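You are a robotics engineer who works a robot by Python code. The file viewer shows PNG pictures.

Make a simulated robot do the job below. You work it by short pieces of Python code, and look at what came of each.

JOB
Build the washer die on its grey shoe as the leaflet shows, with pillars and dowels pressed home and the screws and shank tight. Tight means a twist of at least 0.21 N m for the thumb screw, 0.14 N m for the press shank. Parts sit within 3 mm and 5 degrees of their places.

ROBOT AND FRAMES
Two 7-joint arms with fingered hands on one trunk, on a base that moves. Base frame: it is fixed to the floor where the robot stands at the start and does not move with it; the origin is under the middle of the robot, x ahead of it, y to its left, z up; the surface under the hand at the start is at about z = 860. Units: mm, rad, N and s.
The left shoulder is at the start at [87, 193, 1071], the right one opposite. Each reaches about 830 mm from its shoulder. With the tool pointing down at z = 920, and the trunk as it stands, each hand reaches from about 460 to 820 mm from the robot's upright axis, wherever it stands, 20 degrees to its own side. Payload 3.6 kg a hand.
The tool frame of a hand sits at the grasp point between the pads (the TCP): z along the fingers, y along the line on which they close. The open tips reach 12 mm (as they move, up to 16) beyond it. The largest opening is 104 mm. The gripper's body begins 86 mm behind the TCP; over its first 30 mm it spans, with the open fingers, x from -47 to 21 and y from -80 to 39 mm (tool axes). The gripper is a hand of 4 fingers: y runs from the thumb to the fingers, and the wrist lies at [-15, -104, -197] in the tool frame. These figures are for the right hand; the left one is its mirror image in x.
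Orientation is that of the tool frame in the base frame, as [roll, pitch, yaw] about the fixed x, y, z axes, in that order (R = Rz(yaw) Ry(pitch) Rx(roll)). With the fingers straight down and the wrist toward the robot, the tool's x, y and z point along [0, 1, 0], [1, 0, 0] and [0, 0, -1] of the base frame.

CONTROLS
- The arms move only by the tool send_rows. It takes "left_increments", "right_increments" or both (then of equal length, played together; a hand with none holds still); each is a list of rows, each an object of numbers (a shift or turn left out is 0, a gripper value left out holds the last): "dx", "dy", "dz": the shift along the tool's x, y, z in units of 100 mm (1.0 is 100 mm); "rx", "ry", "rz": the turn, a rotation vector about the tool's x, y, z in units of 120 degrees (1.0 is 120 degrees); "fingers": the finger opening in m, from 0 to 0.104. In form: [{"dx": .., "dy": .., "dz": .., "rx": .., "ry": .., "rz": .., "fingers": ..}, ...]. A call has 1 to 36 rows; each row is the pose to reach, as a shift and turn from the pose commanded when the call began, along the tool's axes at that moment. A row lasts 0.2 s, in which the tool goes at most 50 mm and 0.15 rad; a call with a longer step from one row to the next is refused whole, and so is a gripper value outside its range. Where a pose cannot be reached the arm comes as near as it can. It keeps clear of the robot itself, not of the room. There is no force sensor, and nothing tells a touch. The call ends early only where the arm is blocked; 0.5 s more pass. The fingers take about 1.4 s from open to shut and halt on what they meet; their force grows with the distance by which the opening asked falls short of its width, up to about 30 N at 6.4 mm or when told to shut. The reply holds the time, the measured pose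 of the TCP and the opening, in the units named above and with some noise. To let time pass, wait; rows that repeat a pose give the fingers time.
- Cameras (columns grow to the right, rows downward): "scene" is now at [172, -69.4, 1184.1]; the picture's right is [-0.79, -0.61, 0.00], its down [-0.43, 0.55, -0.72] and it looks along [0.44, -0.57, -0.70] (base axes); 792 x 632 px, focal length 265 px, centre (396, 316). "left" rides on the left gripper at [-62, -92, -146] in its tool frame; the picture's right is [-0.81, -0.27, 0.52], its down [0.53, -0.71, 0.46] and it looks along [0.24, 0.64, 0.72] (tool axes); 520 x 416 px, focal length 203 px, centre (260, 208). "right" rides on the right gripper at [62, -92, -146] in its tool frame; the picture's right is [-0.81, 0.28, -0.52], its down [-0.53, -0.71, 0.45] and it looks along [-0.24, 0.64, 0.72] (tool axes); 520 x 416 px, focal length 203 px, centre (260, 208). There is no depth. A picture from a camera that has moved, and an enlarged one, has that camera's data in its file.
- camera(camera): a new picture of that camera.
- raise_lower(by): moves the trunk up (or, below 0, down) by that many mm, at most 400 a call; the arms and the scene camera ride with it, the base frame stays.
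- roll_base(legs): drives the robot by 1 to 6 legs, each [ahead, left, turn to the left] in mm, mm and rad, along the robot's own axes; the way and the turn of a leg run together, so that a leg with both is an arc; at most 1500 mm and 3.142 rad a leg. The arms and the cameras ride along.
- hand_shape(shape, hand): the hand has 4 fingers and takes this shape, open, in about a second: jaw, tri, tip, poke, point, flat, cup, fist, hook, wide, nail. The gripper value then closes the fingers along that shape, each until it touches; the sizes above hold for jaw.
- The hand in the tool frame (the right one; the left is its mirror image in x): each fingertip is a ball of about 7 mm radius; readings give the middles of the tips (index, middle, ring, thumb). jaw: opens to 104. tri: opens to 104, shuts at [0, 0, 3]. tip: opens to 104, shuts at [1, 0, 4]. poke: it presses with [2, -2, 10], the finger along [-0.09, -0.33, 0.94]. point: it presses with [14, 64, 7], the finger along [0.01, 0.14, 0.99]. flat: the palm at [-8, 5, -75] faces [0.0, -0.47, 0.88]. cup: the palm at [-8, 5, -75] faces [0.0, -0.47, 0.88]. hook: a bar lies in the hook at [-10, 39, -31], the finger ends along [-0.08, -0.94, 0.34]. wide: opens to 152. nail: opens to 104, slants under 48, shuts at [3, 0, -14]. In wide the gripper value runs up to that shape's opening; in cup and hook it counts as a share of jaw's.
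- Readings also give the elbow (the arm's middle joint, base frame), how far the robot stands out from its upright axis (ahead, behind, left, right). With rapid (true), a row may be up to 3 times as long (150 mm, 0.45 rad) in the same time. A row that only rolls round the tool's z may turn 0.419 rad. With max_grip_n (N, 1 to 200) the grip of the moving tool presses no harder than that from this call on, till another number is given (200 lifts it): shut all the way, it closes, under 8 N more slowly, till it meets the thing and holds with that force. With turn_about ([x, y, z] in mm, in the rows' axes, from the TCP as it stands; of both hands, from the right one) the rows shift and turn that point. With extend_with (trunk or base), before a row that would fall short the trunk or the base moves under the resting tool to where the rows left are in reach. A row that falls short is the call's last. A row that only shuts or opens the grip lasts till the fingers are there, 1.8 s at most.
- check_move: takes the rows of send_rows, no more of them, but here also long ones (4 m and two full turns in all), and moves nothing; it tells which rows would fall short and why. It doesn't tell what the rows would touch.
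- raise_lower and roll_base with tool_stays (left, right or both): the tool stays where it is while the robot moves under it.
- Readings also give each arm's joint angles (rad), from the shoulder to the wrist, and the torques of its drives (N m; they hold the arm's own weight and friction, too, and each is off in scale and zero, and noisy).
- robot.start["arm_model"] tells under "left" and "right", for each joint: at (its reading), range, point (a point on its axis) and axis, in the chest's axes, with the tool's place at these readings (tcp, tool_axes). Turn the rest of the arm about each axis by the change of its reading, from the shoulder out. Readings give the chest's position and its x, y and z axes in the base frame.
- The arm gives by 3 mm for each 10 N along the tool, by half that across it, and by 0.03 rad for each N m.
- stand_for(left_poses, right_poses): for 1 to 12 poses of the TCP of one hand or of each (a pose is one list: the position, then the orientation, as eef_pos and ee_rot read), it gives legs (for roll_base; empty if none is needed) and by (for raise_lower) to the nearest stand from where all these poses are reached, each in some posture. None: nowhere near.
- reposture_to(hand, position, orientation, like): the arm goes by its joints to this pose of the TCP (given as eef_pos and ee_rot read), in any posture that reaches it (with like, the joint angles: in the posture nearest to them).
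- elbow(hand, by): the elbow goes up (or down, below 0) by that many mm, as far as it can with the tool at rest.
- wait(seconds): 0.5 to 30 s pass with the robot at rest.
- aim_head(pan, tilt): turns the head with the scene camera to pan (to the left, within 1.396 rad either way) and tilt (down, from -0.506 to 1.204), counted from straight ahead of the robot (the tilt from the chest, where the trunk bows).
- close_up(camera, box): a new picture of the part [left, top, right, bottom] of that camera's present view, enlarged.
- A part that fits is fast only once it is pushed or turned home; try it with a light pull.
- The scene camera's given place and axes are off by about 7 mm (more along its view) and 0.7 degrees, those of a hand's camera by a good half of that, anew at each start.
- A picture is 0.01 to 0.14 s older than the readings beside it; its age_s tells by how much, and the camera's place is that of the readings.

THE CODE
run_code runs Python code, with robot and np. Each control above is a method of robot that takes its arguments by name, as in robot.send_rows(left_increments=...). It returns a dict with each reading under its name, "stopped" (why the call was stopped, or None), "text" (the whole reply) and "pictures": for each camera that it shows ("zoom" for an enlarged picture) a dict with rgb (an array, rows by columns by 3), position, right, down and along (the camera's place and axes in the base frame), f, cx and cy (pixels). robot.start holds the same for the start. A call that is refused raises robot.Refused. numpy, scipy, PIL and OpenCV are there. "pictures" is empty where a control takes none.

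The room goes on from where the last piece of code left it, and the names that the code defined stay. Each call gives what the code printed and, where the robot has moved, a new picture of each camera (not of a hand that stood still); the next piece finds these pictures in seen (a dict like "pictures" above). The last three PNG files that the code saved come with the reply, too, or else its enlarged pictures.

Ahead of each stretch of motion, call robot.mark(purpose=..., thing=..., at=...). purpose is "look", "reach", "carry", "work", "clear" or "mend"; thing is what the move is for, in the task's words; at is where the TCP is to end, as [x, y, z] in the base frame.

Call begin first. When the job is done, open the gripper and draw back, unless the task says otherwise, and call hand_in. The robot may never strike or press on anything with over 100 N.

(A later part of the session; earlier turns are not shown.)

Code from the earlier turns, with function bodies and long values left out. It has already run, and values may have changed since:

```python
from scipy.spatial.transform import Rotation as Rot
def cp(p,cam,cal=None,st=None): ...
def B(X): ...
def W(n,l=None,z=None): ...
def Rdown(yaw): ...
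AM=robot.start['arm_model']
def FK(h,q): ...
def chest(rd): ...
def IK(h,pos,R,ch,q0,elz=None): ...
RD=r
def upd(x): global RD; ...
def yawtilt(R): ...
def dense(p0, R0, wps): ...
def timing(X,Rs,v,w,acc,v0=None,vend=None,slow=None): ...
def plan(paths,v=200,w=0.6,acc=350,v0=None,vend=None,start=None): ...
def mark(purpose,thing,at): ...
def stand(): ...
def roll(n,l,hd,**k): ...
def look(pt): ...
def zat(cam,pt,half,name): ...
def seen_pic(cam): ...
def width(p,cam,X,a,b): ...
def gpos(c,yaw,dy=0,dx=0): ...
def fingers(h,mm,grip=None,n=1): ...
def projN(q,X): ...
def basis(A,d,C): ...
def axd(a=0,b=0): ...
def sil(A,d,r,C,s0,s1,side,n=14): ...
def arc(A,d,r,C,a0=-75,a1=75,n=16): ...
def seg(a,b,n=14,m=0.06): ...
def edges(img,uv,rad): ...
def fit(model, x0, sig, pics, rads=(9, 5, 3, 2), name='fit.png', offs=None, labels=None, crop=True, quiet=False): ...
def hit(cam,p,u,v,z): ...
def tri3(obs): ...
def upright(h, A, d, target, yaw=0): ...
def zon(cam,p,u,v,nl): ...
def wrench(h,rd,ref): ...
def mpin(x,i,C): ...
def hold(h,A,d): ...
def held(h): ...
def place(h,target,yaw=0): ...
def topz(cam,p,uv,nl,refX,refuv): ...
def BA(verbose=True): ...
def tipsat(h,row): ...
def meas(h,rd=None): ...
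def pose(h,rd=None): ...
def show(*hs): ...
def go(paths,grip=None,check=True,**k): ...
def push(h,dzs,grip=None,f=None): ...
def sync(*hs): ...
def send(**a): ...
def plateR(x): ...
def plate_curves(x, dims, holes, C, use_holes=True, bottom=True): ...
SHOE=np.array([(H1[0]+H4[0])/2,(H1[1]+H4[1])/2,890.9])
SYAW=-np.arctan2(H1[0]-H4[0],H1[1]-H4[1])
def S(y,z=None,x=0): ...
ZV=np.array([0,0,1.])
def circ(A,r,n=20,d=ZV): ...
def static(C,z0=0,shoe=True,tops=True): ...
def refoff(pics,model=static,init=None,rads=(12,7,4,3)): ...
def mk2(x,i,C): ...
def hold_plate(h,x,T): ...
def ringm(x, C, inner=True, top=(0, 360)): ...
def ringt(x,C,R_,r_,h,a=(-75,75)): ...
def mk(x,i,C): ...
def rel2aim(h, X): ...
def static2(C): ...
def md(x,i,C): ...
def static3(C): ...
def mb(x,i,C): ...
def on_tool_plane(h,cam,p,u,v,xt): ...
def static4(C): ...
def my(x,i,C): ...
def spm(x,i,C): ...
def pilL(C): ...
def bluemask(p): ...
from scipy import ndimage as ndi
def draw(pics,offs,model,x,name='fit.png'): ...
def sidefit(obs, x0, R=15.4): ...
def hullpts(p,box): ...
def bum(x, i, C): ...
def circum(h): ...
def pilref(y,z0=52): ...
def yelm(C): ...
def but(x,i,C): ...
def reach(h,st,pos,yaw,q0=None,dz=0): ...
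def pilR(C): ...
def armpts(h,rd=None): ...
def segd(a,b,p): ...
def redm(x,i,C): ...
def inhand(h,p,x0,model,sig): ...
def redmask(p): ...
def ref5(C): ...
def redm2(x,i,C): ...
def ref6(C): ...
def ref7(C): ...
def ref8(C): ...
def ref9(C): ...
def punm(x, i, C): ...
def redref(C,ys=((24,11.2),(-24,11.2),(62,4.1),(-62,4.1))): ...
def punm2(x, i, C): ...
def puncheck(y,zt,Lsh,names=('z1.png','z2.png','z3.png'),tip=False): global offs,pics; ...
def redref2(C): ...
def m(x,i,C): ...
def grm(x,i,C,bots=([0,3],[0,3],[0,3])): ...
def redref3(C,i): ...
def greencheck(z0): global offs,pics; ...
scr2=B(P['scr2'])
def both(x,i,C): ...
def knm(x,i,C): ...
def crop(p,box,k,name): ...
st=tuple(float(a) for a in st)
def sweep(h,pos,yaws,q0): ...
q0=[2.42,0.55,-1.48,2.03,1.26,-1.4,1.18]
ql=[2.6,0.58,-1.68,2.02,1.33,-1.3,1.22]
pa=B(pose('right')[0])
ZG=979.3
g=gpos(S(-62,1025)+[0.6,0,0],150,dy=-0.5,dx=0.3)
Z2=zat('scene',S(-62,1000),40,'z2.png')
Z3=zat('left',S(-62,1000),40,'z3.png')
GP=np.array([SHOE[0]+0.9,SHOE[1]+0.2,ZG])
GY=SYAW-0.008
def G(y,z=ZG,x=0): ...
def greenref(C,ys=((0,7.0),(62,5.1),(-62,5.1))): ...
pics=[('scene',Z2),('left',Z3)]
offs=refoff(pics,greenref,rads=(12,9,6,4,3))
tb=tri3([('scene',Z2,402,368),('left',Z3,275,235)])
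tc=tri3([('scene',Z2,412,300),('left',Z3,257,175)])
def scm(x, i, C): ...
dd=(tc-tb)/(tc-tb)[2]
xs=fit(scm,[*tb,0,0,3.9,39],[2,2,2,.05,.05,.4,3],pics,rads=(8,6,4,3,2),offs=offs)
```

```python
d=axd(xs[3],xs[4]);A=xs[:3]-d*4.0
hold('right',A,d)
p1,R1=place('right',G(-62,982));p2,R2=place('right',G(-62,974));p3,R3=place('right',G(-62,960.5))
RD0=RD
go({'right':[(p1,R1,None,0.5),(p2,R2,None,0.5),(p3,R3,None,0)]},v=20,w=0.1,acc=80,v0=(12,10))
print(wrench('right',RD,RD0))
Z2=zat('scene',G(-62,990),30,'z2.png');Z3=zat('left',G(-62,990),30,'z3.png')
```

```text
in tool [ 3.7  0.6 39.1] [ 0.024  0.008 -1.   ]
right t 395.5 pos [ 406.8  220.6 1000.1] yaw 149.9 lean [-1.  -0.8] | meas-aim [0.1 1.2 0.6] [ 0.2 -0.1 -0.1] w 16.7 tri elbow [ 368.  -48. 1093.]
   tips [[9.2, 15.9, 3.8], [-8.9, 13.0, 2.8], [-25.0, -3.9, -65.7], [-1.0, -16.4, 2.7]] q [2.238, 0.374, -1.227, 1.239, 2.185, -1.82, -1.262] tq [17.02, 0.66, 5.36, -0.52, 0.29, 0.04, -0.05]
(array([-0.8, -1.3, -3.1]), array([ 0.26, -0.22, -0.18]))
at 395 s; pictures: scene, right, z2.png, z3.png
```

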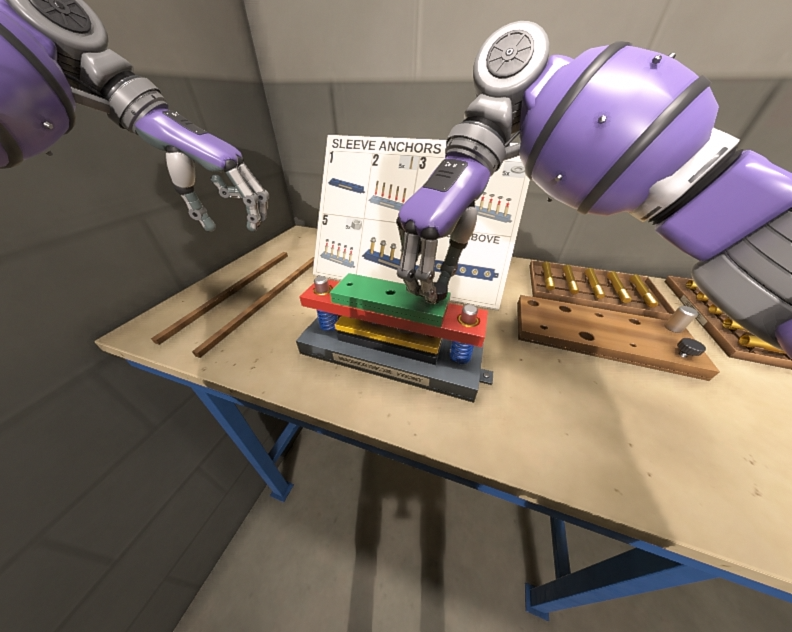

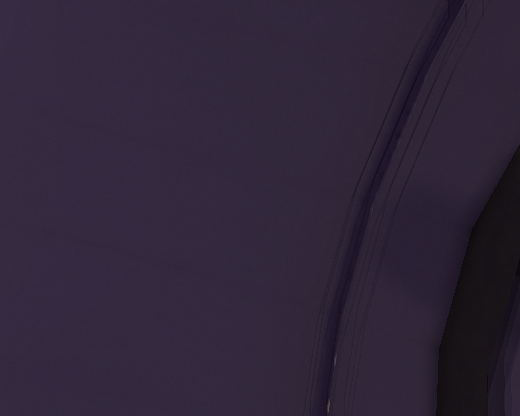

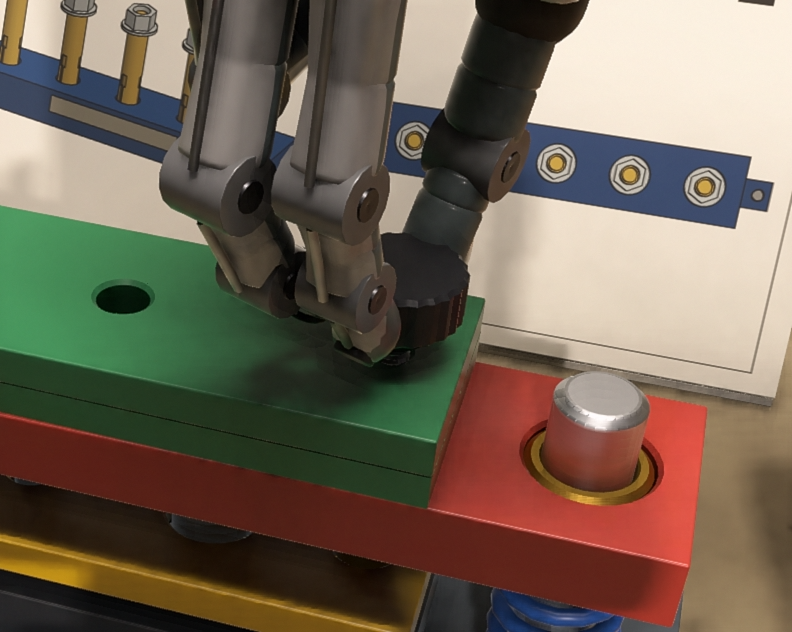

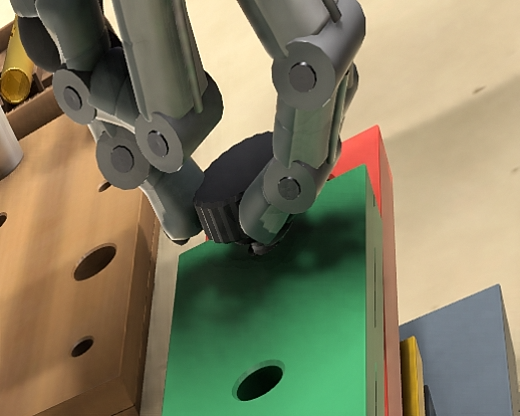

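```python
def knobfit(y,z0,R_=14.1,th=10.3,full=False,names=('z2.png','z3.png'),fix=False):
    global pics,offs
    Z2=zat('scene',G(y,990),30,names[0]);Z3=zat('left',G(y,990),30,names[1])
    pics=[('scene',Z2),('left',Z3)]
    ys=[(yy,r) for yy,r in ((0,7.0),(62,5.1),(-62,5.1)) if yy in FREE]
    offs=refoff(pics,lambda C: greenref(C,ys),init=KO,rads=(9,6,4,3))
    def m(x,i,C):
        T=np.array(x[:3]);d=axd(x[3],x[4])
        if full: return [sil(T,d,R_,C,-th+1,-1,1,6),sil(T,d,R_,C,-th+1,-1,-1,6),arc(T-d*th,d,R_,C,-80,80,18),arc(T-d*.4,d,R_,C,95,265,22)]
        if i==0: return [sil(T,d,R_,C,-th+1,-1,1,6),arc(T-d*th,d,R_,C,10,80,10),arc(T-d*.4,d,R_,C,95,190,12)]
        return [sil(T,d,R_,C,-th+1,-1,-1,6),arc(T-d*th,d,R_,C,-80,-30,8),arc(T-d*.4,d,R_,C,170,265,12)]
    s=.3 if fix else 1.5
    x=fit(m,[*G(y,z0),0,0],[s,s,3,.02,.02],pics,rads=(12,8,5,3,2),offs=offs)
    print('knob off',np.round(x[:3]-G(y,0),2),'lean',np.round(np.degrees(x[3:5]),1));return x
FREE=[0,62];KO=[(2.5,-7),(-6,-11)]
xk=knobfit(-62,1000.5)
```

```text
scene off [ 1.6 -6.7] inl 40 / 53 sd [0.33 0.27]
left off [-5.6 -0.4] inl 35 / 47 sd [0.33 0.34]
fit [ 403.573  215.723 1000.666   -0.017    0.031] sd [0.114 0.106 0.087 0.012 0.011] med px 0.26
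knob off [   0.01   -0.16 1000.67] lean [-1.   1.8]
at 395 s; pictures: z2.png, z3.png, fit.png
```

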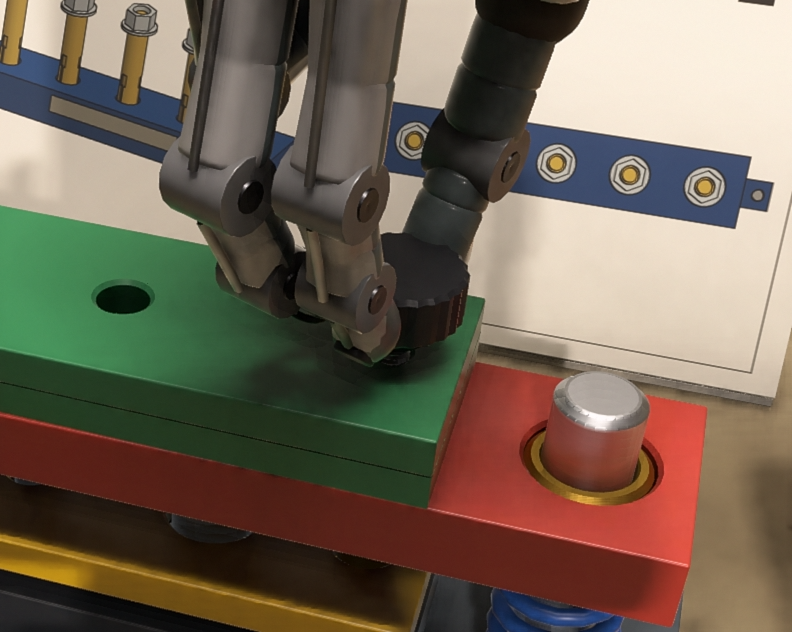

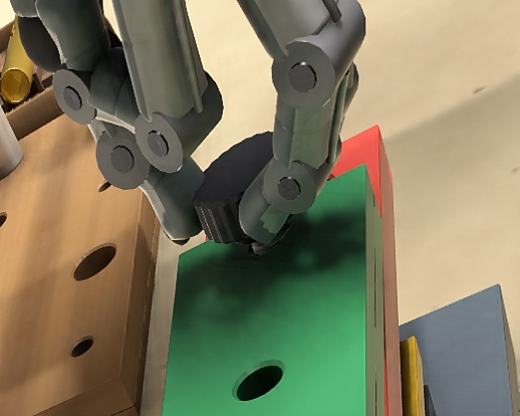

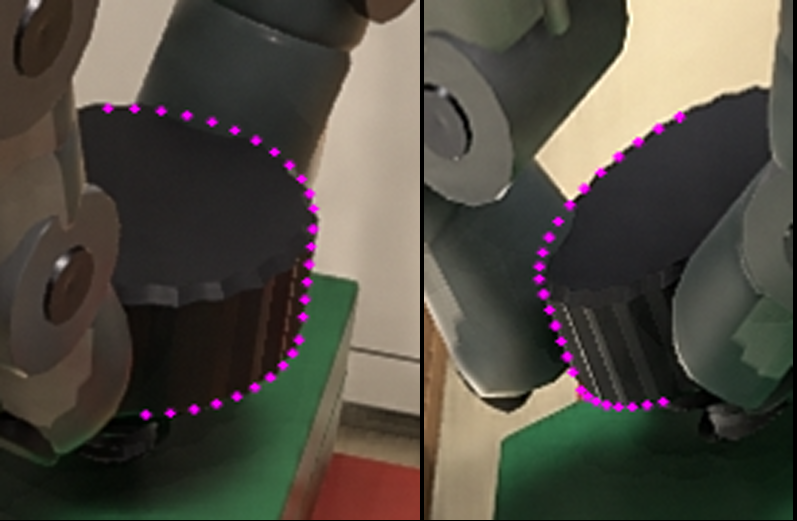

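```python
p0,R0=pose('right');ax=G(-62,0)[:2]
off0=R0.T@(W([*ax,B(p0)[2]])-p0);print(off0)
wps=[];N=15;tilt0=Rot.from_matrix(R0@Rdown(150).T).as_rotvec()
for k in range(1,N+1):
    u=k/N;R=Rot.from_rotvec(tilt0*(1-u)).as_matrix()@Rdown(150-150*u);o=off0*(1-u)+np.array([2.0,0,0])*u
    wps.append((B(W([*ax,B(p0)[2]-min(1,4*u)*1.8-0.6*u])-R@o),R,None,0.2))
rows=[]
for pos,R,_,_ in [w for w in wps]:
    pass
def rows_to(h,poses,f=None):
    p0,R0=pose(h);out=[]
    for i,(pos,R) in enumerate(poses):
        d=R0.T@(W(pos)-p0)/100;rv=Rot.from_matrix(R0.T@R).as_rotvec()/np.radians(120)
        r=dict(zip(('dx','dy','dz','rx','ry','rz'),[round(float(a),5) for a in np.r_[d,rv]]))
        if f is not None and f[i] is not None: r['fingers']=f[i]/1000
        out.append(r)
    return out
poses=[];N=20
for k in range(1,N+1):
    s_=k/N;u=np.interp(k,[0,1,2,N-1,N],[0,0.02,0.06,0.975,1]);R=Rot.from_rotvec(tilt0*(1-u)).as_matrix()@Rdown(150-150*u);o=off0*(1-u)+np.array([2.0,0,0])*u
    poses.append((B(W([*ax,B(p0)[2]-min(1,k/2)*1.8-0.6*u])-R@o),R))
rows=rows_to('right',poses);t=robot.check_move(right_increments=rows)['text'];print(t)
assert 'every row is in reach' in t
mark('work','thumb screw, right',poses[-1][0])
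send(right_increments=rows,max_grip_n=11);show('right');print(wrench('right',RD,RD0))
Z1=zat('right',G(-62,990),55,'z1.png');Z2=zat('scene',G(-62,990),30,'z2.png');Z3=zat('left',G(-62,990),30,'z3.png')
```

```text
[4.602 0.944 0.12 ]
every row is in reach
right fingertips at the last pose, as now bent (base frame): [[394.0, -266.0, 993.0], [377.0, -272.0, 994.0], [355.0, -264.0, 1062.0], [370.0, -241.0, 994.0]]
right t 399.9 pos [ 404.5  212.9 1000. ] yaw 0.2 lean [0.1 0.1] | meas-aim [ 1.  -1.   2.9] [ 0.1 -0.1  0.2] w 16.9 tri elbow [ 340.  -90. 1187.]
   tips [[9.8, 16.4, 3.4], [-8.8, 13.2, 3.2], [-25.0, -3.9, -65.7], [0.1, -17.5, 2.9]] q [2.623, 0.485, -1.604, 2.026, 1.37, -1.696, 1.765] tq [12.59, -1.0, 4.71, -2.47, -0.1, 0.4, 0.02]
(array([ 8.9,  6.9, -6. ]), array([-0.83,  0.47, -0.3 ]))
at 400 s; pictures: scene, right, z1.png, z2.png, z3.png
```

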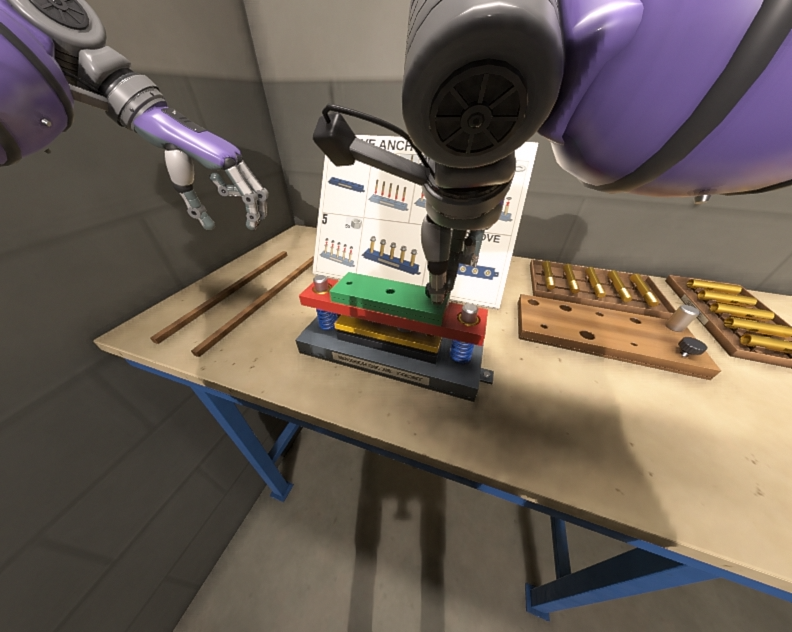

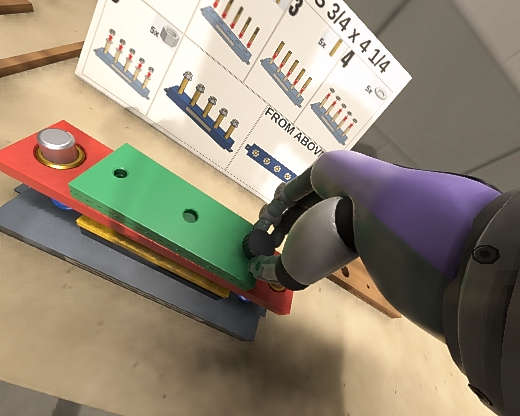

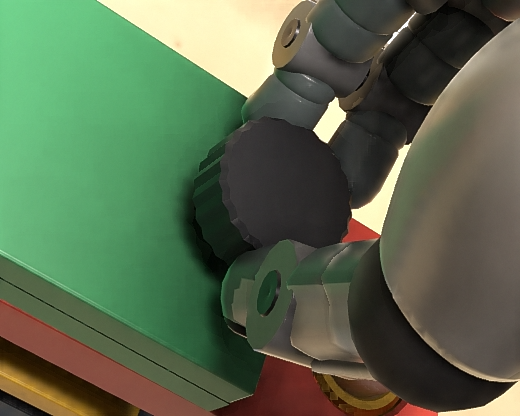

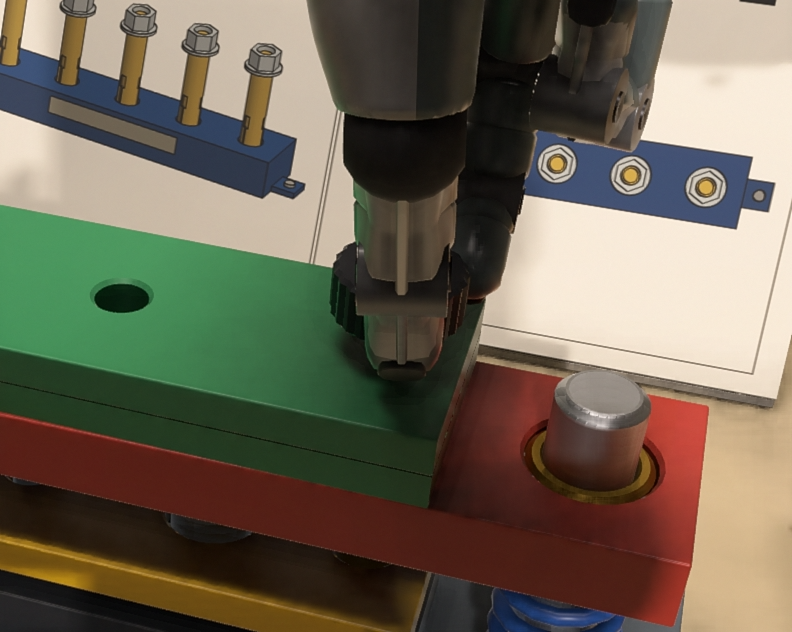

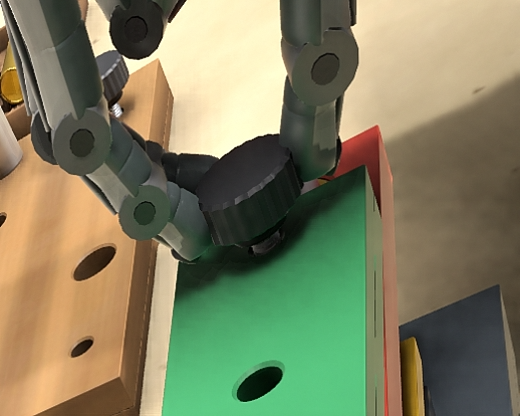

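```python
def knobz(y,z0,R_=14.1,th=10.3,cams=('left',),name='fit.png',half=30):
    pics=[(c,zat(c,G(y,990),half,'z%d.png'%(i+1))) for i,c in enumerate(cams)]
    ys=[(yy,r) for yy,r in ((0,7.0),(62,5.1),(-62,5.1)) if yy in FREE]
    offs=refoff(pics,lambda C: greenref(C,ys),rads=(14,9,6,4,3))
    def m(x,i,C):
        T=np.array(x[:3]);d=axd(x[3],x[4])
        return [sil(T,d,R_,C,-th+1,-1,1,6),sil(T,d,R_,C,-th+1,-1,-1,6),arc(T-d*th,d,R_,C,-80,80,18),arc(T-d*.4,d,R_,C,95,265,22)]
    x=fit(m,[*G(y,z0),0,0],[.15,.15,3,.01,.01],pics,rads=(10,7,5,3,2),offs=offs,name=name,quiet=True)
    print('knob',np.round(x[:3]-G(y,0),2),'lean',np.round(np.degrees(x[3:5]),1));return x
xk=knobz(-62,1000)
```

```text
left off [-5.7  0. ] inl 23 / 40 sd [0.36 0.44]
knob [  -0.17   -0.02 1000.33] lean [-0.2  2.1]
at 400 s; pictures: z1.png, fit.png
```

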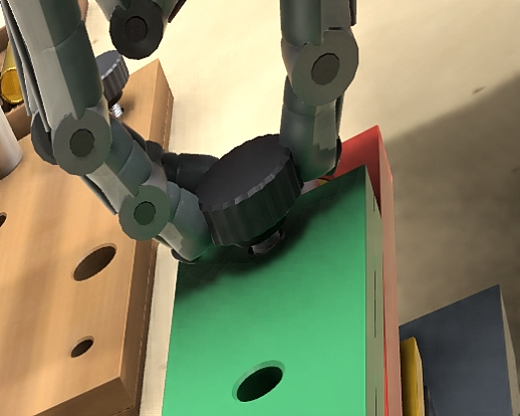

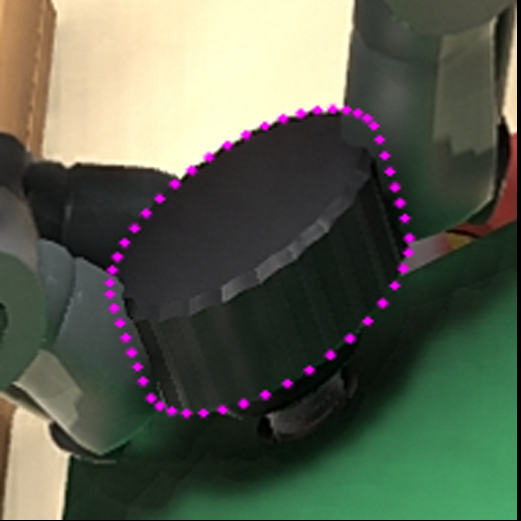

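```python
def camgap(h,q):
    p,R,pts,ax=FK(h,q);c=p+R@np.array([62 if h=='right' else -62,-92,-146.])
    a,b=pts[4],pts[5];u=(a-b)/np.linalg.norm(a-b);s=(c-b)@u;return round(s),round(np.linalg.norm(c-b-s*u))
ch=chest(RD)
for h,pos,ys,q0 in (('right',G(-62,997),(90,100,110,120,130,140),[2.32,0.72,-1.35,1.82,1.87,-1.21,-0.17]),('left',G(62,997),(-50,-60,-70,-80,-90,-100),[2.33,0.78,-1.38,1.68,1.96,-1.25,-0.4])):
  for elz in (1110,1180,1240):
    q=np.array(q0);o=[]
    for y in ys:
        q,e,pts=IK(h,W(pos),Rdown(y),ch,q,elz=elz);o.append((y,camgap(h,q),round(pts[3][2]),np.round(q[4:],1).tolist()))
    print(h,elz,o)
print(camgap('right',[2.283,0.386,-1.216,1.25,2.217,-1.834,-1.239]),camgap('left',RD['left_joint angles']))
```

```text
right 1110 [(90, (14, 92), 1110, [1.9, -1.2, -0.2]), (100, (32, 88), 1110, [2.0, -1.3, -0.4]), (110, (47, 80), 1110, [2.1, -1.3, -0.6]), (120, (61, 70), 1110, [2.2, -1.4, -0.8]), (130, (73, 59), 1110, [2.2, -1.5, -1.0]), (140, (81, 46), 1110, [2.3, -1.6, -1.2])]
right 1180 [(90, (7, 93), 1180, [2.1, -1.0, -0.3]), (100, (25, 90), 1180, [2.3, -1.0, -0.6]), (110, (40, 84), 1180, [2.4, -1.1, -0.8]), (120, (54, 76), 1180, [2.5, -1.2, -1.0]), (130, (64, 67), 1180, [2.6, -1.3, -1.2]), (140, (72, 59), 1180, [2.6, -1.4, -1.4])]
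right 1240 [(90, (5, 93), 1238, [2.5, -0.8, -0.5]), (100, (21, 91), 1240, [2.6, -0.9, -0.8]), (110, (36, 86), 1240, [2.8, -1.0, -1.1]), (120, (48, 80), 1239, [2.8, -1.1, -1.3]), (130, (58, 73), 1229, [2.8, -1.2, -1.4]), (140, (65, 67), 1222, [2.8, -1.4, -1.5])]
left 1110 [(-50, (15, 92), 1110, [1.9, -1.2, -0.2]), (-60, (32, 88), 1110, [2.0, -1.3, -0.4]), (-70, (48, 80), 1110, [2.1, -1.3, -0.6]), (-80, (62, 70), 1110, [2.1, -1.4, -0.8]), (-90, (73, 58), 1110, [2.2, -1.5, -1.0]), (-100, (82, 45), 1110, [2.2, -1.6, -1.2])]
left 1180 [(-50, (7, 93), 1180, [2.1, -1.0, -0.3]), (-60, (25, 90), 1180, [2.3, -1.0, -0.6]), (-70, (40, 84), 1180, [2.4, -1.1, -0.8]), (-80, (54, 76), 1180, [2.5, -1.2, -1.0]), (-90, (65, 67), 1180, [2.6, -1.3, -1.2]), (-100, (73, 59), 1180, [2.6, -1.4, -1.4])]
left 1240 [(-50, (5, 93), 1228, [2.4, -0.8, -0.5]), (-60, (21, 91), 1233, [2.6, -0.9, -0.8]), (-70, (36, 86), 1239, [2.8, -1.0, -1.1]), (-80, (49, 80), 1234, [2.8, -1.1, -1.3]), (-90, (59, 72), 1224, [2.8, -1.2, -1.4]), (-100, (67, 65), 1216, [2.8, -1.4, -1.5])]
(89, 27) (82, 45)
at 400 s; pictures: none, as the robot has not moved
```

```python
Z1=zat('right',G(-62,995),55,'z1.png')
def knob_own(h,p,c0,R_=14.1,th=10.3,zsig=.05):
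    def m(x,i,C):
        T=np.array(x[:3]);return [arc(T-[0,0,.4],ZV,R_,C,95,265,22),arc(T-[0,0,th],ZV,R_,C,-80,80,18),arc(T-[0,0,.6],ZV,R_,C,-80,80,18)]
    x=fit(m,c0,[3,3,zsig],[(h,p)],rads=(14,10,7,5,3,2),quiet=True);pm,Rm=meas(h)
    print('knob',np.round(x,1),'in tool',np.round(Rm.T@(W(x)-pm),1),'vs aim',np.round(rel2aim(h,x),1));return x
c0=hit('right',Z1,287,188,1000.3);print(c0,G(-62))
knob_own('right',Z1,c0)
PROF=np.cumsum([8,24,24,24,24,23,8])/135
def cycle_poses(h,c,z0,z1,ya,yb,yfrom,op=38):
    # open, roll back to ya, shut, turn to yb
    P_=[];F=[];p0=B(pose(h)[0]) if yfrom is None else None
    return P_,F
def strokes(h,c,ztops,hi=120,lo=-15,op=38,dz=-1.5,grip=11,first_open=True,dry=False,prof=None):
    p0,R0=pose(h);cur=(B(p0),R0);y0=yawtilt(R0)[0];poses=[];F=[]
    def prof_(a,b):
        D=abs(b-a)
        if D<1: return [b]
        if D<=16: return [(a+b)/2,b]
        n=int(np.ceil((D-16)/23.9));s=np.cumsum([8]+[(D-16)/n]*n+[8]);return list(a+np.sign(b-a)*s)
    for zt in ztops:
        pos=np.array([c[0],c[1],zt+dz])
        poses.append(cur);F.append(op)
        ys=prof_(y0,hi)
        for y in ys: poses.append((pos,Rdown(y)));F.append(None)
        poses.append(poses[-1]);F.append(0)
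        ys=prof_(hi,lo) if prof is None else prof
        for k,y in enumerate(ys): poses.append((pos-[0,0,0.4 if k==len(ys)-1 and prof is None else 0],Rdown(y)));F.append(None)
        cur=poses[-1];y0=ys[-1]
    rows=rows_to(h,poses,F);t=robot.check_move(**{h+'_increments':rows})['text']
    if dry or 'every row is in reach' not in t: print(len(rows),t);return
    t0=RD['t'];send(**{h+'_increments':rows,'max_grip_n':grip});show(h);print('took',round(RD['t']-t0,1))
strokes('right',G(-62),[1000.3],dry=True)
```

```text
[ 406.879  214.104 1000.3  ] [403.56  215.885 979.3  ]
knob [ 403.7  215.9 1000.3] in tool [ 3.  -0.9 -0.3] vs aim [402.7 216.9 997.4]
16 every row is in reach
right fingertips at the last pose, as now bent (base frame): [[393.0, -269.0, 995.0], [375.0, -269.0, 996.0], [355.0, -256.0, 1064.0], [377.0, -238.0, 996.0]]
at 400 s; pictures: scene, z1.png, fit.png
```

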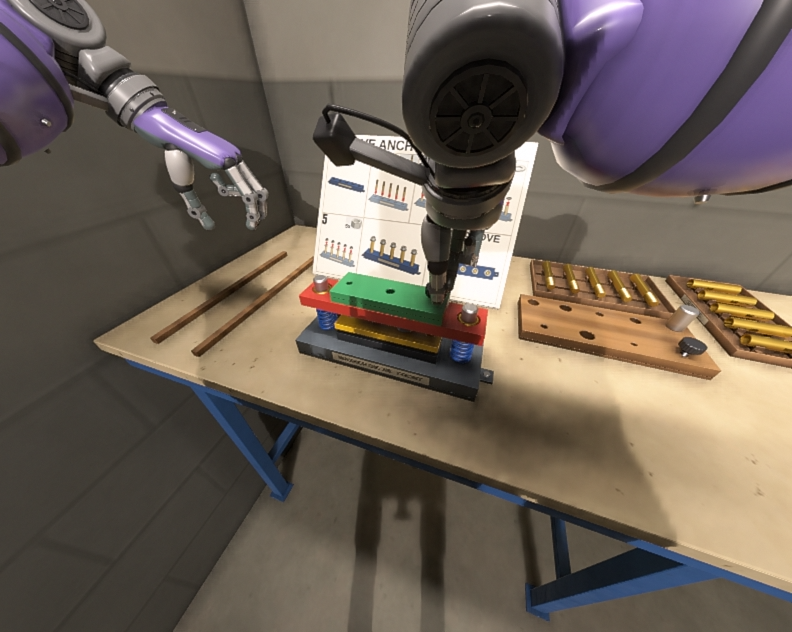

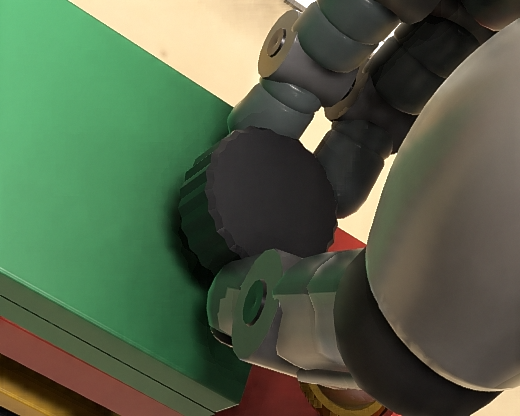

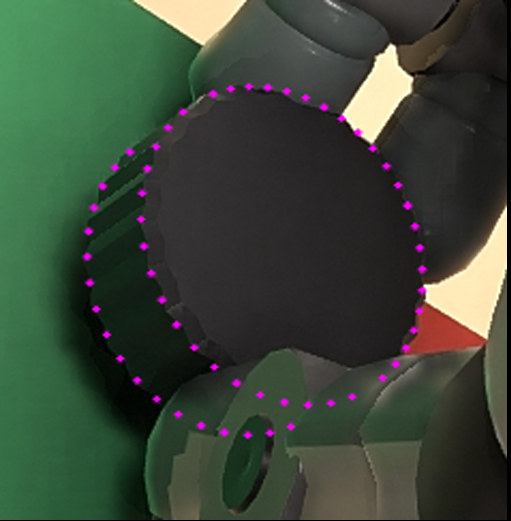

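```python
cR=np.array([403.6,215.9])
mark('work','thumb screw, right',[*cR,998])
strokes('right',cR,[1000.3])
xk=knobz(-62,999.8)
```

```text
right t 405.7 pos [404.3 217.4 999.2] yaw -15.1 lean [0.4 0.6] | meas-aim [0.7 1.5 0.8] [ 0.6 -0.4 -0.1] w 19.9 tri elbow [ 335.  -59. 1202.]
   tips [[10.4, 14.9, 4.3], [-8.7, 18.0, 3.9], [-25.1, -5.8, -64.9], [1.3, -18.8, 3.7]] q [2.653, 0.384, -1.66, 1.944, 1.438, -1.791, 2.018] tq [14.85, 2.17, 4.95, -3.19, -0.17, -1.43, -0.15]
took 5.8
left off [ 1.9 -8.2] inl 38 / 44 sd [0.28 0.37]
knob [  -0.18   -0.01 1000.03] lean [-0.1  2.7]
at 406 s; pictures: scene, right, z1.png, fit.png
```

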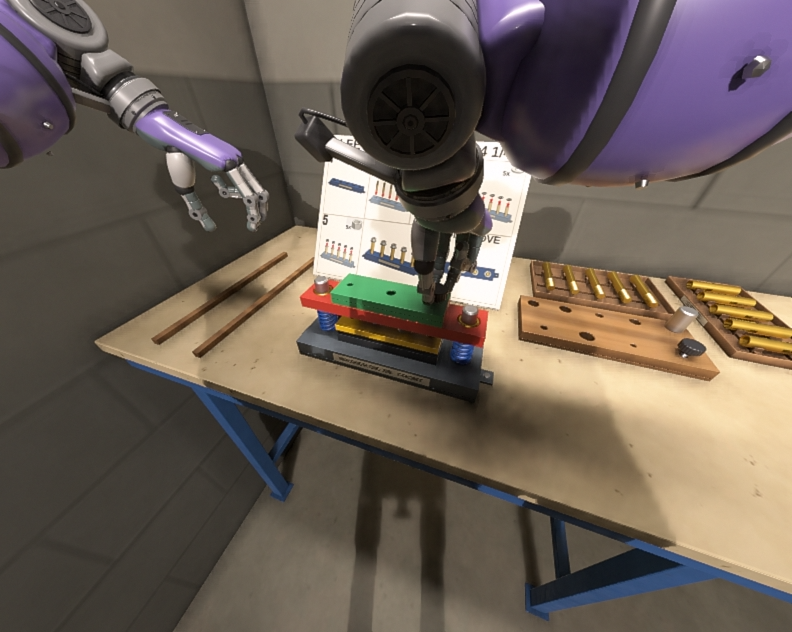

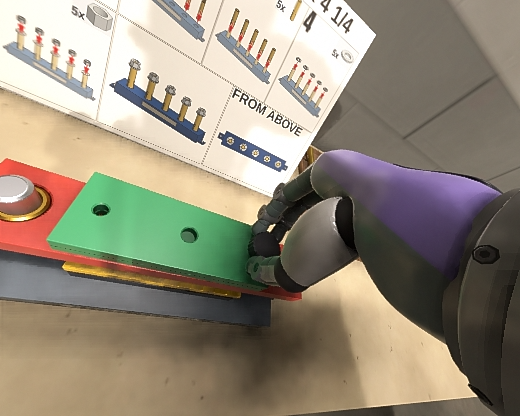

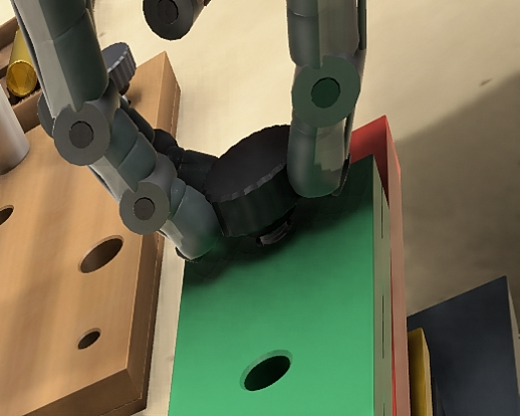

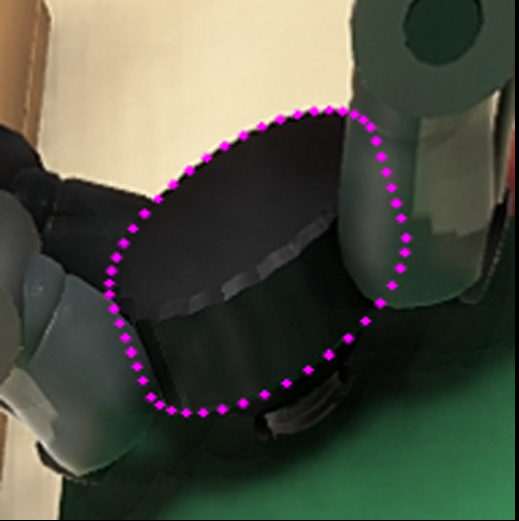

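```python
strokes('right',cR,[999.9,999.5],lo=-12)
xk=knobz(-62,999.1)
```

```text
right t 417.1 pos [403.1 216.3 999.3] yaw -12.4 lean [0.2 0.1] | meas-aim [-0.5  0.4  1.7] [ 0.1 -0.2 -0.4] w 19.6 tri elbow [ 338.  -63. 1207.]
   tips [[8.9, 17.2, 3.8], [-8.8, 16.7, 3.7], [-24.5, -4.7, -65.3], [0.9, -17.9, 2.8]] q [2.674, 0.396, -1.669, 1.957, 1.442, -1.765, 1.97] tq [14.66, 1.26, 5.01, -2.61, -0.23, -1.3, -0.12]
took 11.4
left off [ 1.2 -1.7] inl 30 / 41 sd [0.28 0.46]
knob [  -0.86   -0.01 1000.65] lean [-0.2  2.4]
at 417 s; pictures: scene, z1.png, fit.png
```

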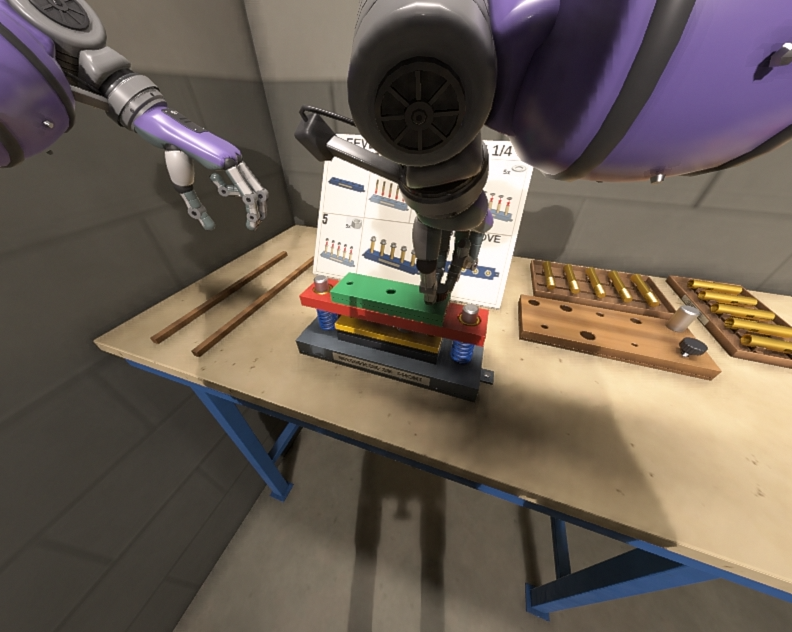

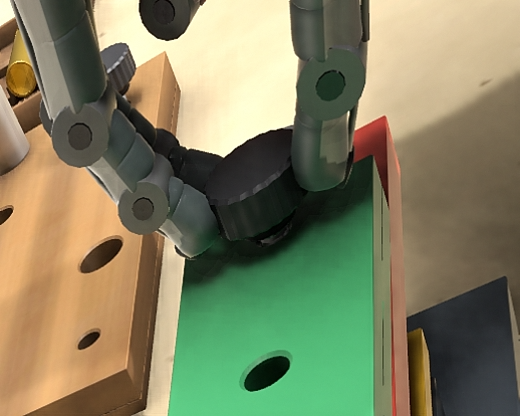

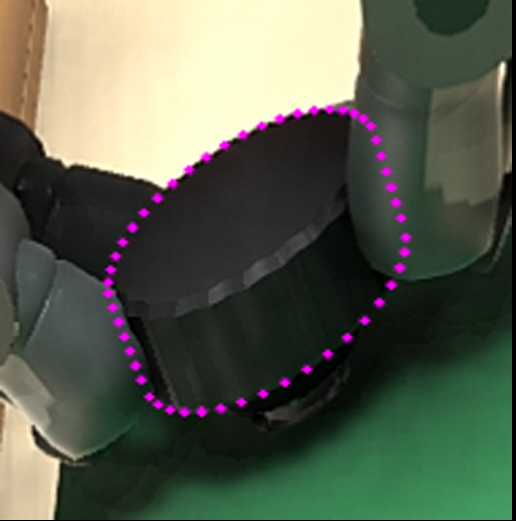

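```python
def holeoff(c,p,y,r=6.0):
    q=cp(p,c);uv=projN(q,circ(G(y,ZG-1),r,40));cen=uv.mean(0);R_=np.abs(uv-cen).max()*1.9
    a=p['rgb'].astype(float).sum(2);Y,X=np.mgrid[:a.shape[0],:a.shape[1]];win=(X+.5-cen[0])**2+(Y+.5-cen[1])**2<R_**2
    th=0.5*(np.percentile(a[win],4)+np.percentile(a[win],70));lab,n=ndi.label((a<th*0.8)&win);k=np.argmax(np.bincount(lab.ravel())[1:])+1
    m=ndi.binary_fill_holes(lab==k);return np.array([X[m].mean()+.5,Y[m].mean()+.5])-cen
def knobz(y,z0,R_=14.1,th=10.3,cams=('left',),name='fit.png',half=30,hole=0,r=6.0):
    pics=[(c,zat(c,G((y+hole)/2 if c=='scene' else y*0.8+hole*0.2,990),half,'z%d.png'%(i+1))) for i,c in enumerate(cams)]
    offs=[holeoff(c,p,hole,r) for c,p in pics]
    def m(x,i,C):
        T=np.array(x[:3]);d=axd(x[3],x[4])
        return [sil(T,d,R_,C,-th+1,-1,1,6),sil(T,d,R_,C,-th+1,-1,-1,6),arc(T-d*th,d,R_,C,-80,80,18),arc(T-d*.4,d,R_,C,95,265,22)]
    x=fit(m,[*G(y,z0),0,0.04],[.5,.01,3,.002,.002],pics,rads=(10,7,5,3,2),offs=offs,name=name,quiet=True)
    print('knob',np.round(x[:3]-G(y,0),2),'offs',np.round(offs,1));return x
xk=knobz(-62,999.1)
```

```text
knob [ -0.58  -0.   999.  ] offs [[ 0.9 -8.1]]
at 417 s; pictures: z1.png, fit.png
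```

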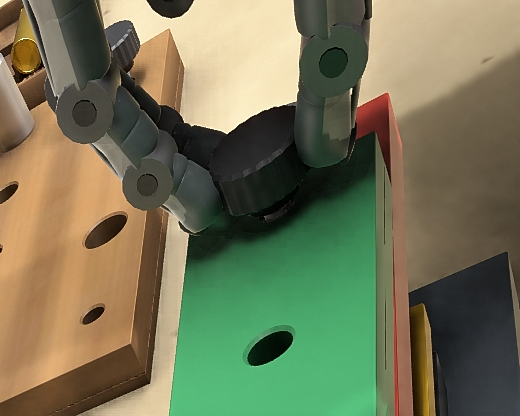

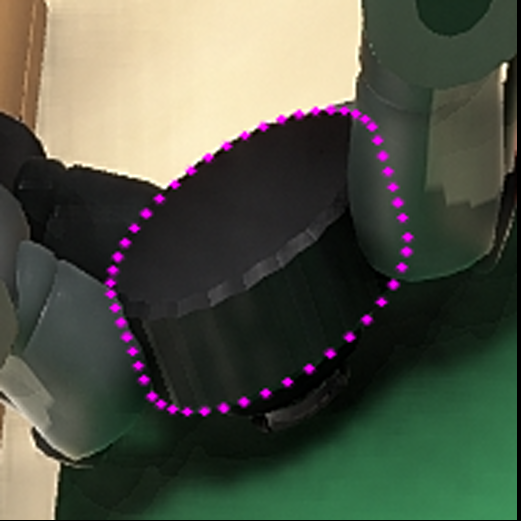

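```python
pa=B(pose('right')[0])
mark('clear','thumb screw, right',[*pa[:2],1025])
fingers('right',40)
mark('reach','second thumb screw',[*scr2[:2],905])
go({'right':[([pa[0]+3,pa[1],1032],-10,46,20),([480,0,1020],10,46,100),([scr2[0]+1,scr2[1]+3,995],20,46,45),([scr2[0]+1,scr2[1]+0.5,936],20,46,0)]},v=230,w=0.7)
Z1=zat('right',scr2-[0,0,10],70,'z1.png');Za=zat('left',S(62,965),30,'z2.png');Zg=zat('scene',S(-20,975),70,'z3.png')
x=knob_own('right',Z1,[*scr2[:2],906.3])
```

```text
right t 418.4 pos [403.5 216.3 998.1] yaw -12.1 lean [-0.  0.] | meas-aim [-0.1  0.4  0.5] [ 0.   0.  -0.1] w 38.9 tri elbow [ 336.  -65. 1204.]
   tips [[8.7, 27.4, 3.8], [-8.6, 28.4, 4.3], [-24.3, -6.7, -57.1], [0.1, -28.1, 3.3]] q [2.672, 0.398, -1.669, 1.958, 1.442, -1.763, 1.967] tq [14.13, 1.11, 5.93, -3.31, -0.6, -0.15, -0.01]
right t 421.6 pos [ 528.7 -153.5  937.6] yaw 19.8 lean [ 0.  -0.1] | meas-aim [0.4 1.1 1.6] [-0.1 -0.  -0.2] w 43.8 tri elbow [ 185. -331. 1072.]
   tips [[8.2, 30.3, 4.7], [-8.7, 29.7, 4.1], [-25.1, -7.0, -54.5], [0.7, -31.3, 1.7]] q [2.358, 1.513, -1.539, 1.806, 1.484, -1.15, 0.239] tq [8.34, -1.71, 6.88, -0.69, -0.17, 0.68, 0.05]
knob [ 528.9 -156.8  906.3] in tool [-3.1 -0.9 31.3] vs aim [ 528.5 -157.8  904.7]
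at 422 s; pictures: scene, right, z2.png, z3.png, fit.png
```

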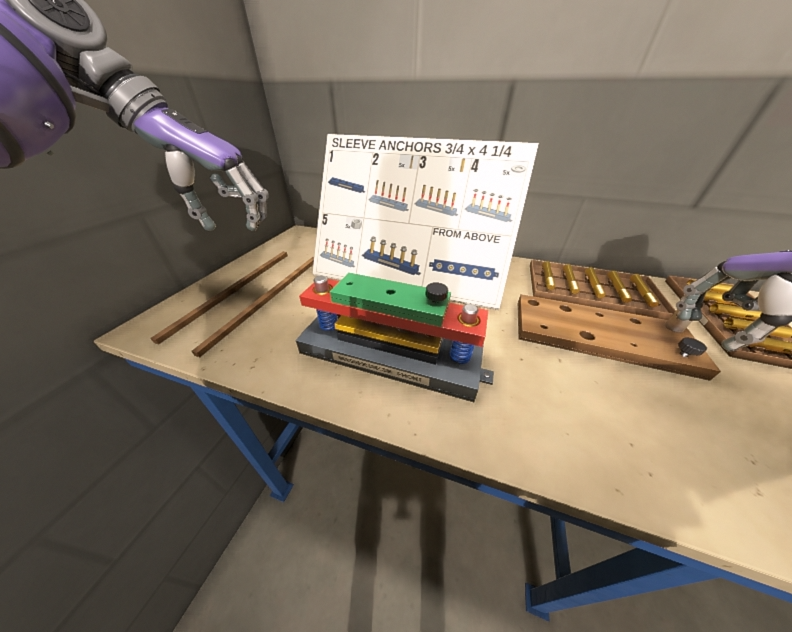

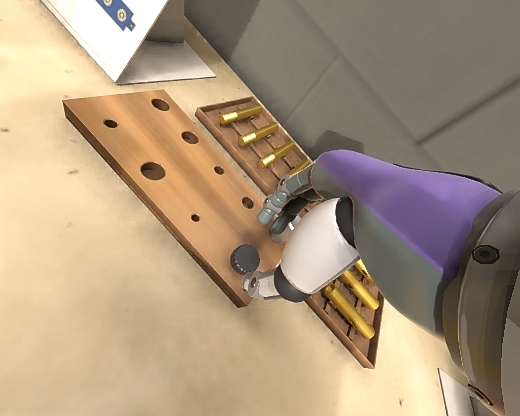

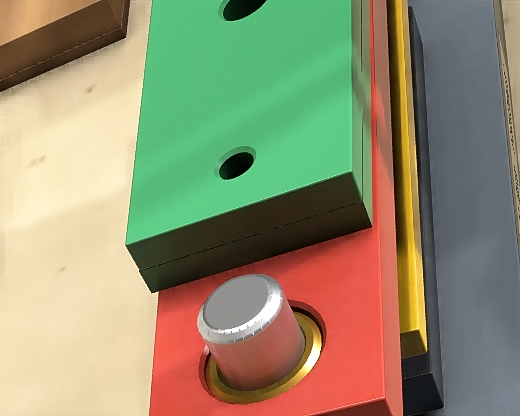

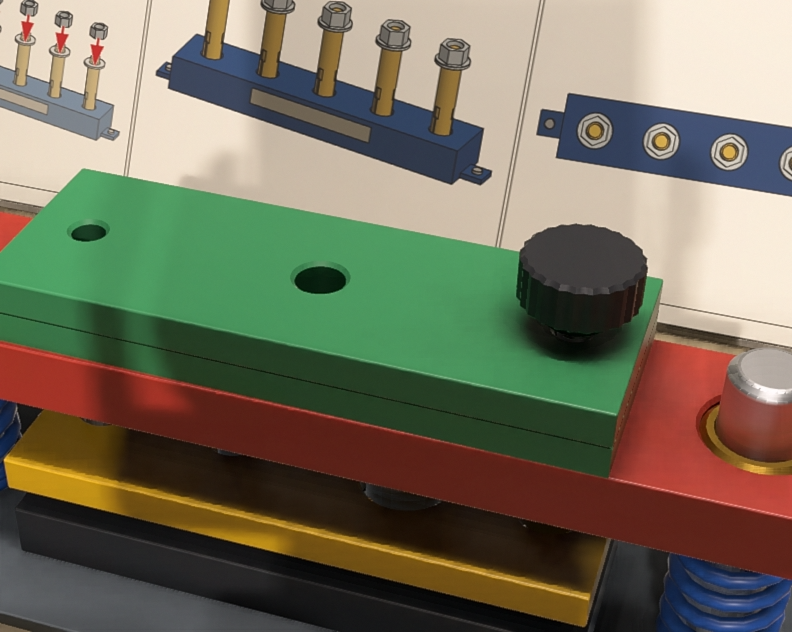

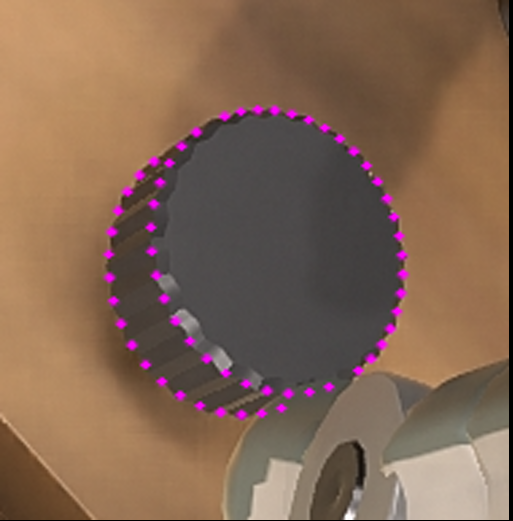

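```python
g=gpos([528.6,-157.0,905.3],20,dy=-0.8,dx=0)
mark('reach','second thumb screw',g)
go({'right':[(g+[0,0,14],20,41,3),(g,20,41,0)]},v=80)
fingers('right',0,grip=9);print(circum('right'))
assert 15<RD['right_gripper_width']<27
Z1=zat('right',scr2-[0,0,5],55,'z1.png')
```

```text
right t 422.6 pos [ 530.8 -155.4  907. ] yaw 19.8 lean [-0.1 -0.2] | meas-aim [1.5 1.3 1.7] [-0.2  0.1 -0.2] w 40.6 tri elbow [ 178. -330. 1068.]
   tips [[9.3, 28.0, 4.2], [-8.5, 26.9, 3.7], [-25.1, -7.0, -54.5], [-0.2, -27.4, 2.9]] q [2.292, 1.527, -1.569, 1.815, 1.456, -1.058, 0.244] tq [8.16, -0.98, 7.27, -0.37, -0.18, 0.68, 0.06]
right t 423.9 pos [ 530.8 -155.4  907.3] yaw 19.8 lean [-0.1 -0.2] | meas-aim [1.5 1.3 2. ] [-0.2  0.1 -0.2] w 25.0 tri elbow [ 178. -330. 1069.]
   tips [[9.0, 19.3, 4.4], [-8.5, 14.8, 3.3], [-25.1, -7.0, -54.5], [-0.3, -23.3, 2.4]] q [2.293, 1.529, -1.569, 1.815, 1.456, -1.058, 0.244] tq [8.61, -1.72, 7.19, -0.73, -0.07, 0.56, 0.0]
(array([ 5.196, -2.185]), np.float64(21.81885526574265))
at 424 s; pictures: scene, right, z1.png
```

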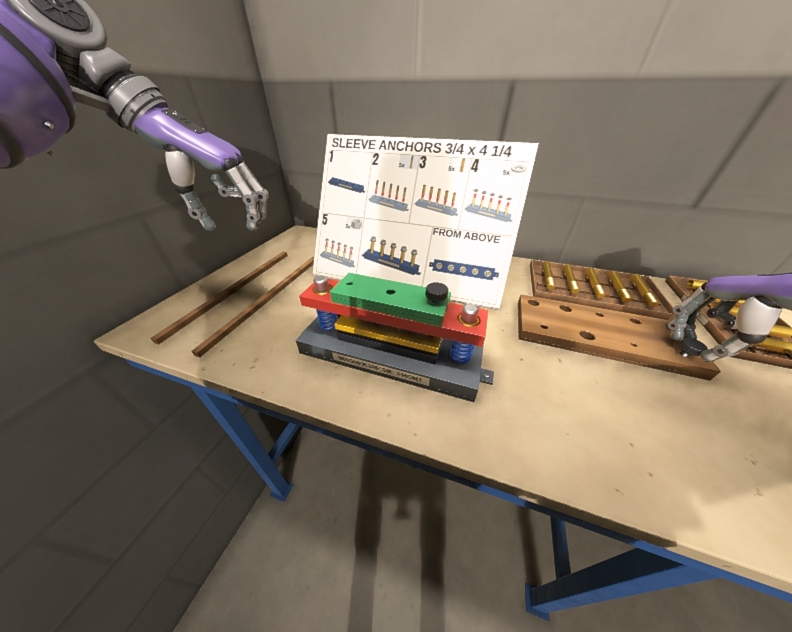

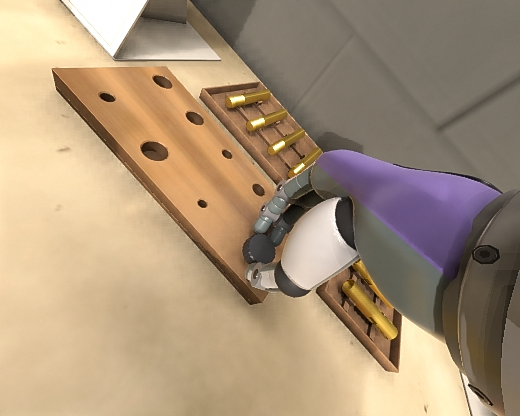

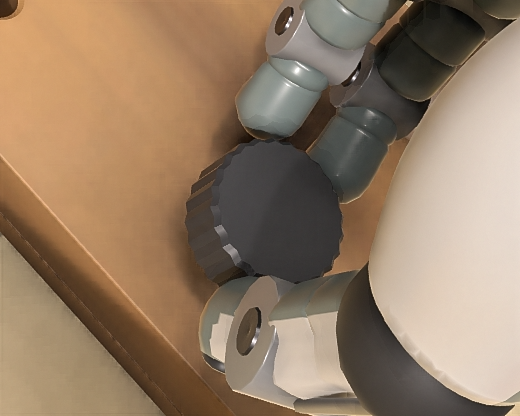

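```python
push('right',[[-0.5,-0.3,-1.0],[-0.8,-0.5,-1.8],[-0.8,-0.5,-1.8]],f=0,grip=9);print(circum('right'))
Z1=zat('right',scr2-[0,0,5],55,'z1.png')
```

```text
asked [-0.8, -0.5, -1.8] went [-1.6 -1.4 -1.3]
right t 425.0 pos [ 529.2 -156.8  906. ] yaw 19.8 lean [-0.  -0.1] | meas-aim [0.6 0.5 2.5] [-0.1  0.  -0.2] w 22.8 tri elbow [ 176. -332. 1066.]
   tips [[8.5, 16.8, 3.1], [-8.8, 15.0, 3.7], [-24.9, -5.2, -64.2], [0.0, -19.9, 3.3]] q [2.288, 1.534, -1.569, 1.819, 1.456, -1.054, 0.243] tq [7.18, -0.6, 6.11, -0.58, -0.08, 0.2, -0.03]
(array([ 1.602, -0.937]), np.float64(19.030875058522984))
at 425 s; pictures: scene, z1.png
```

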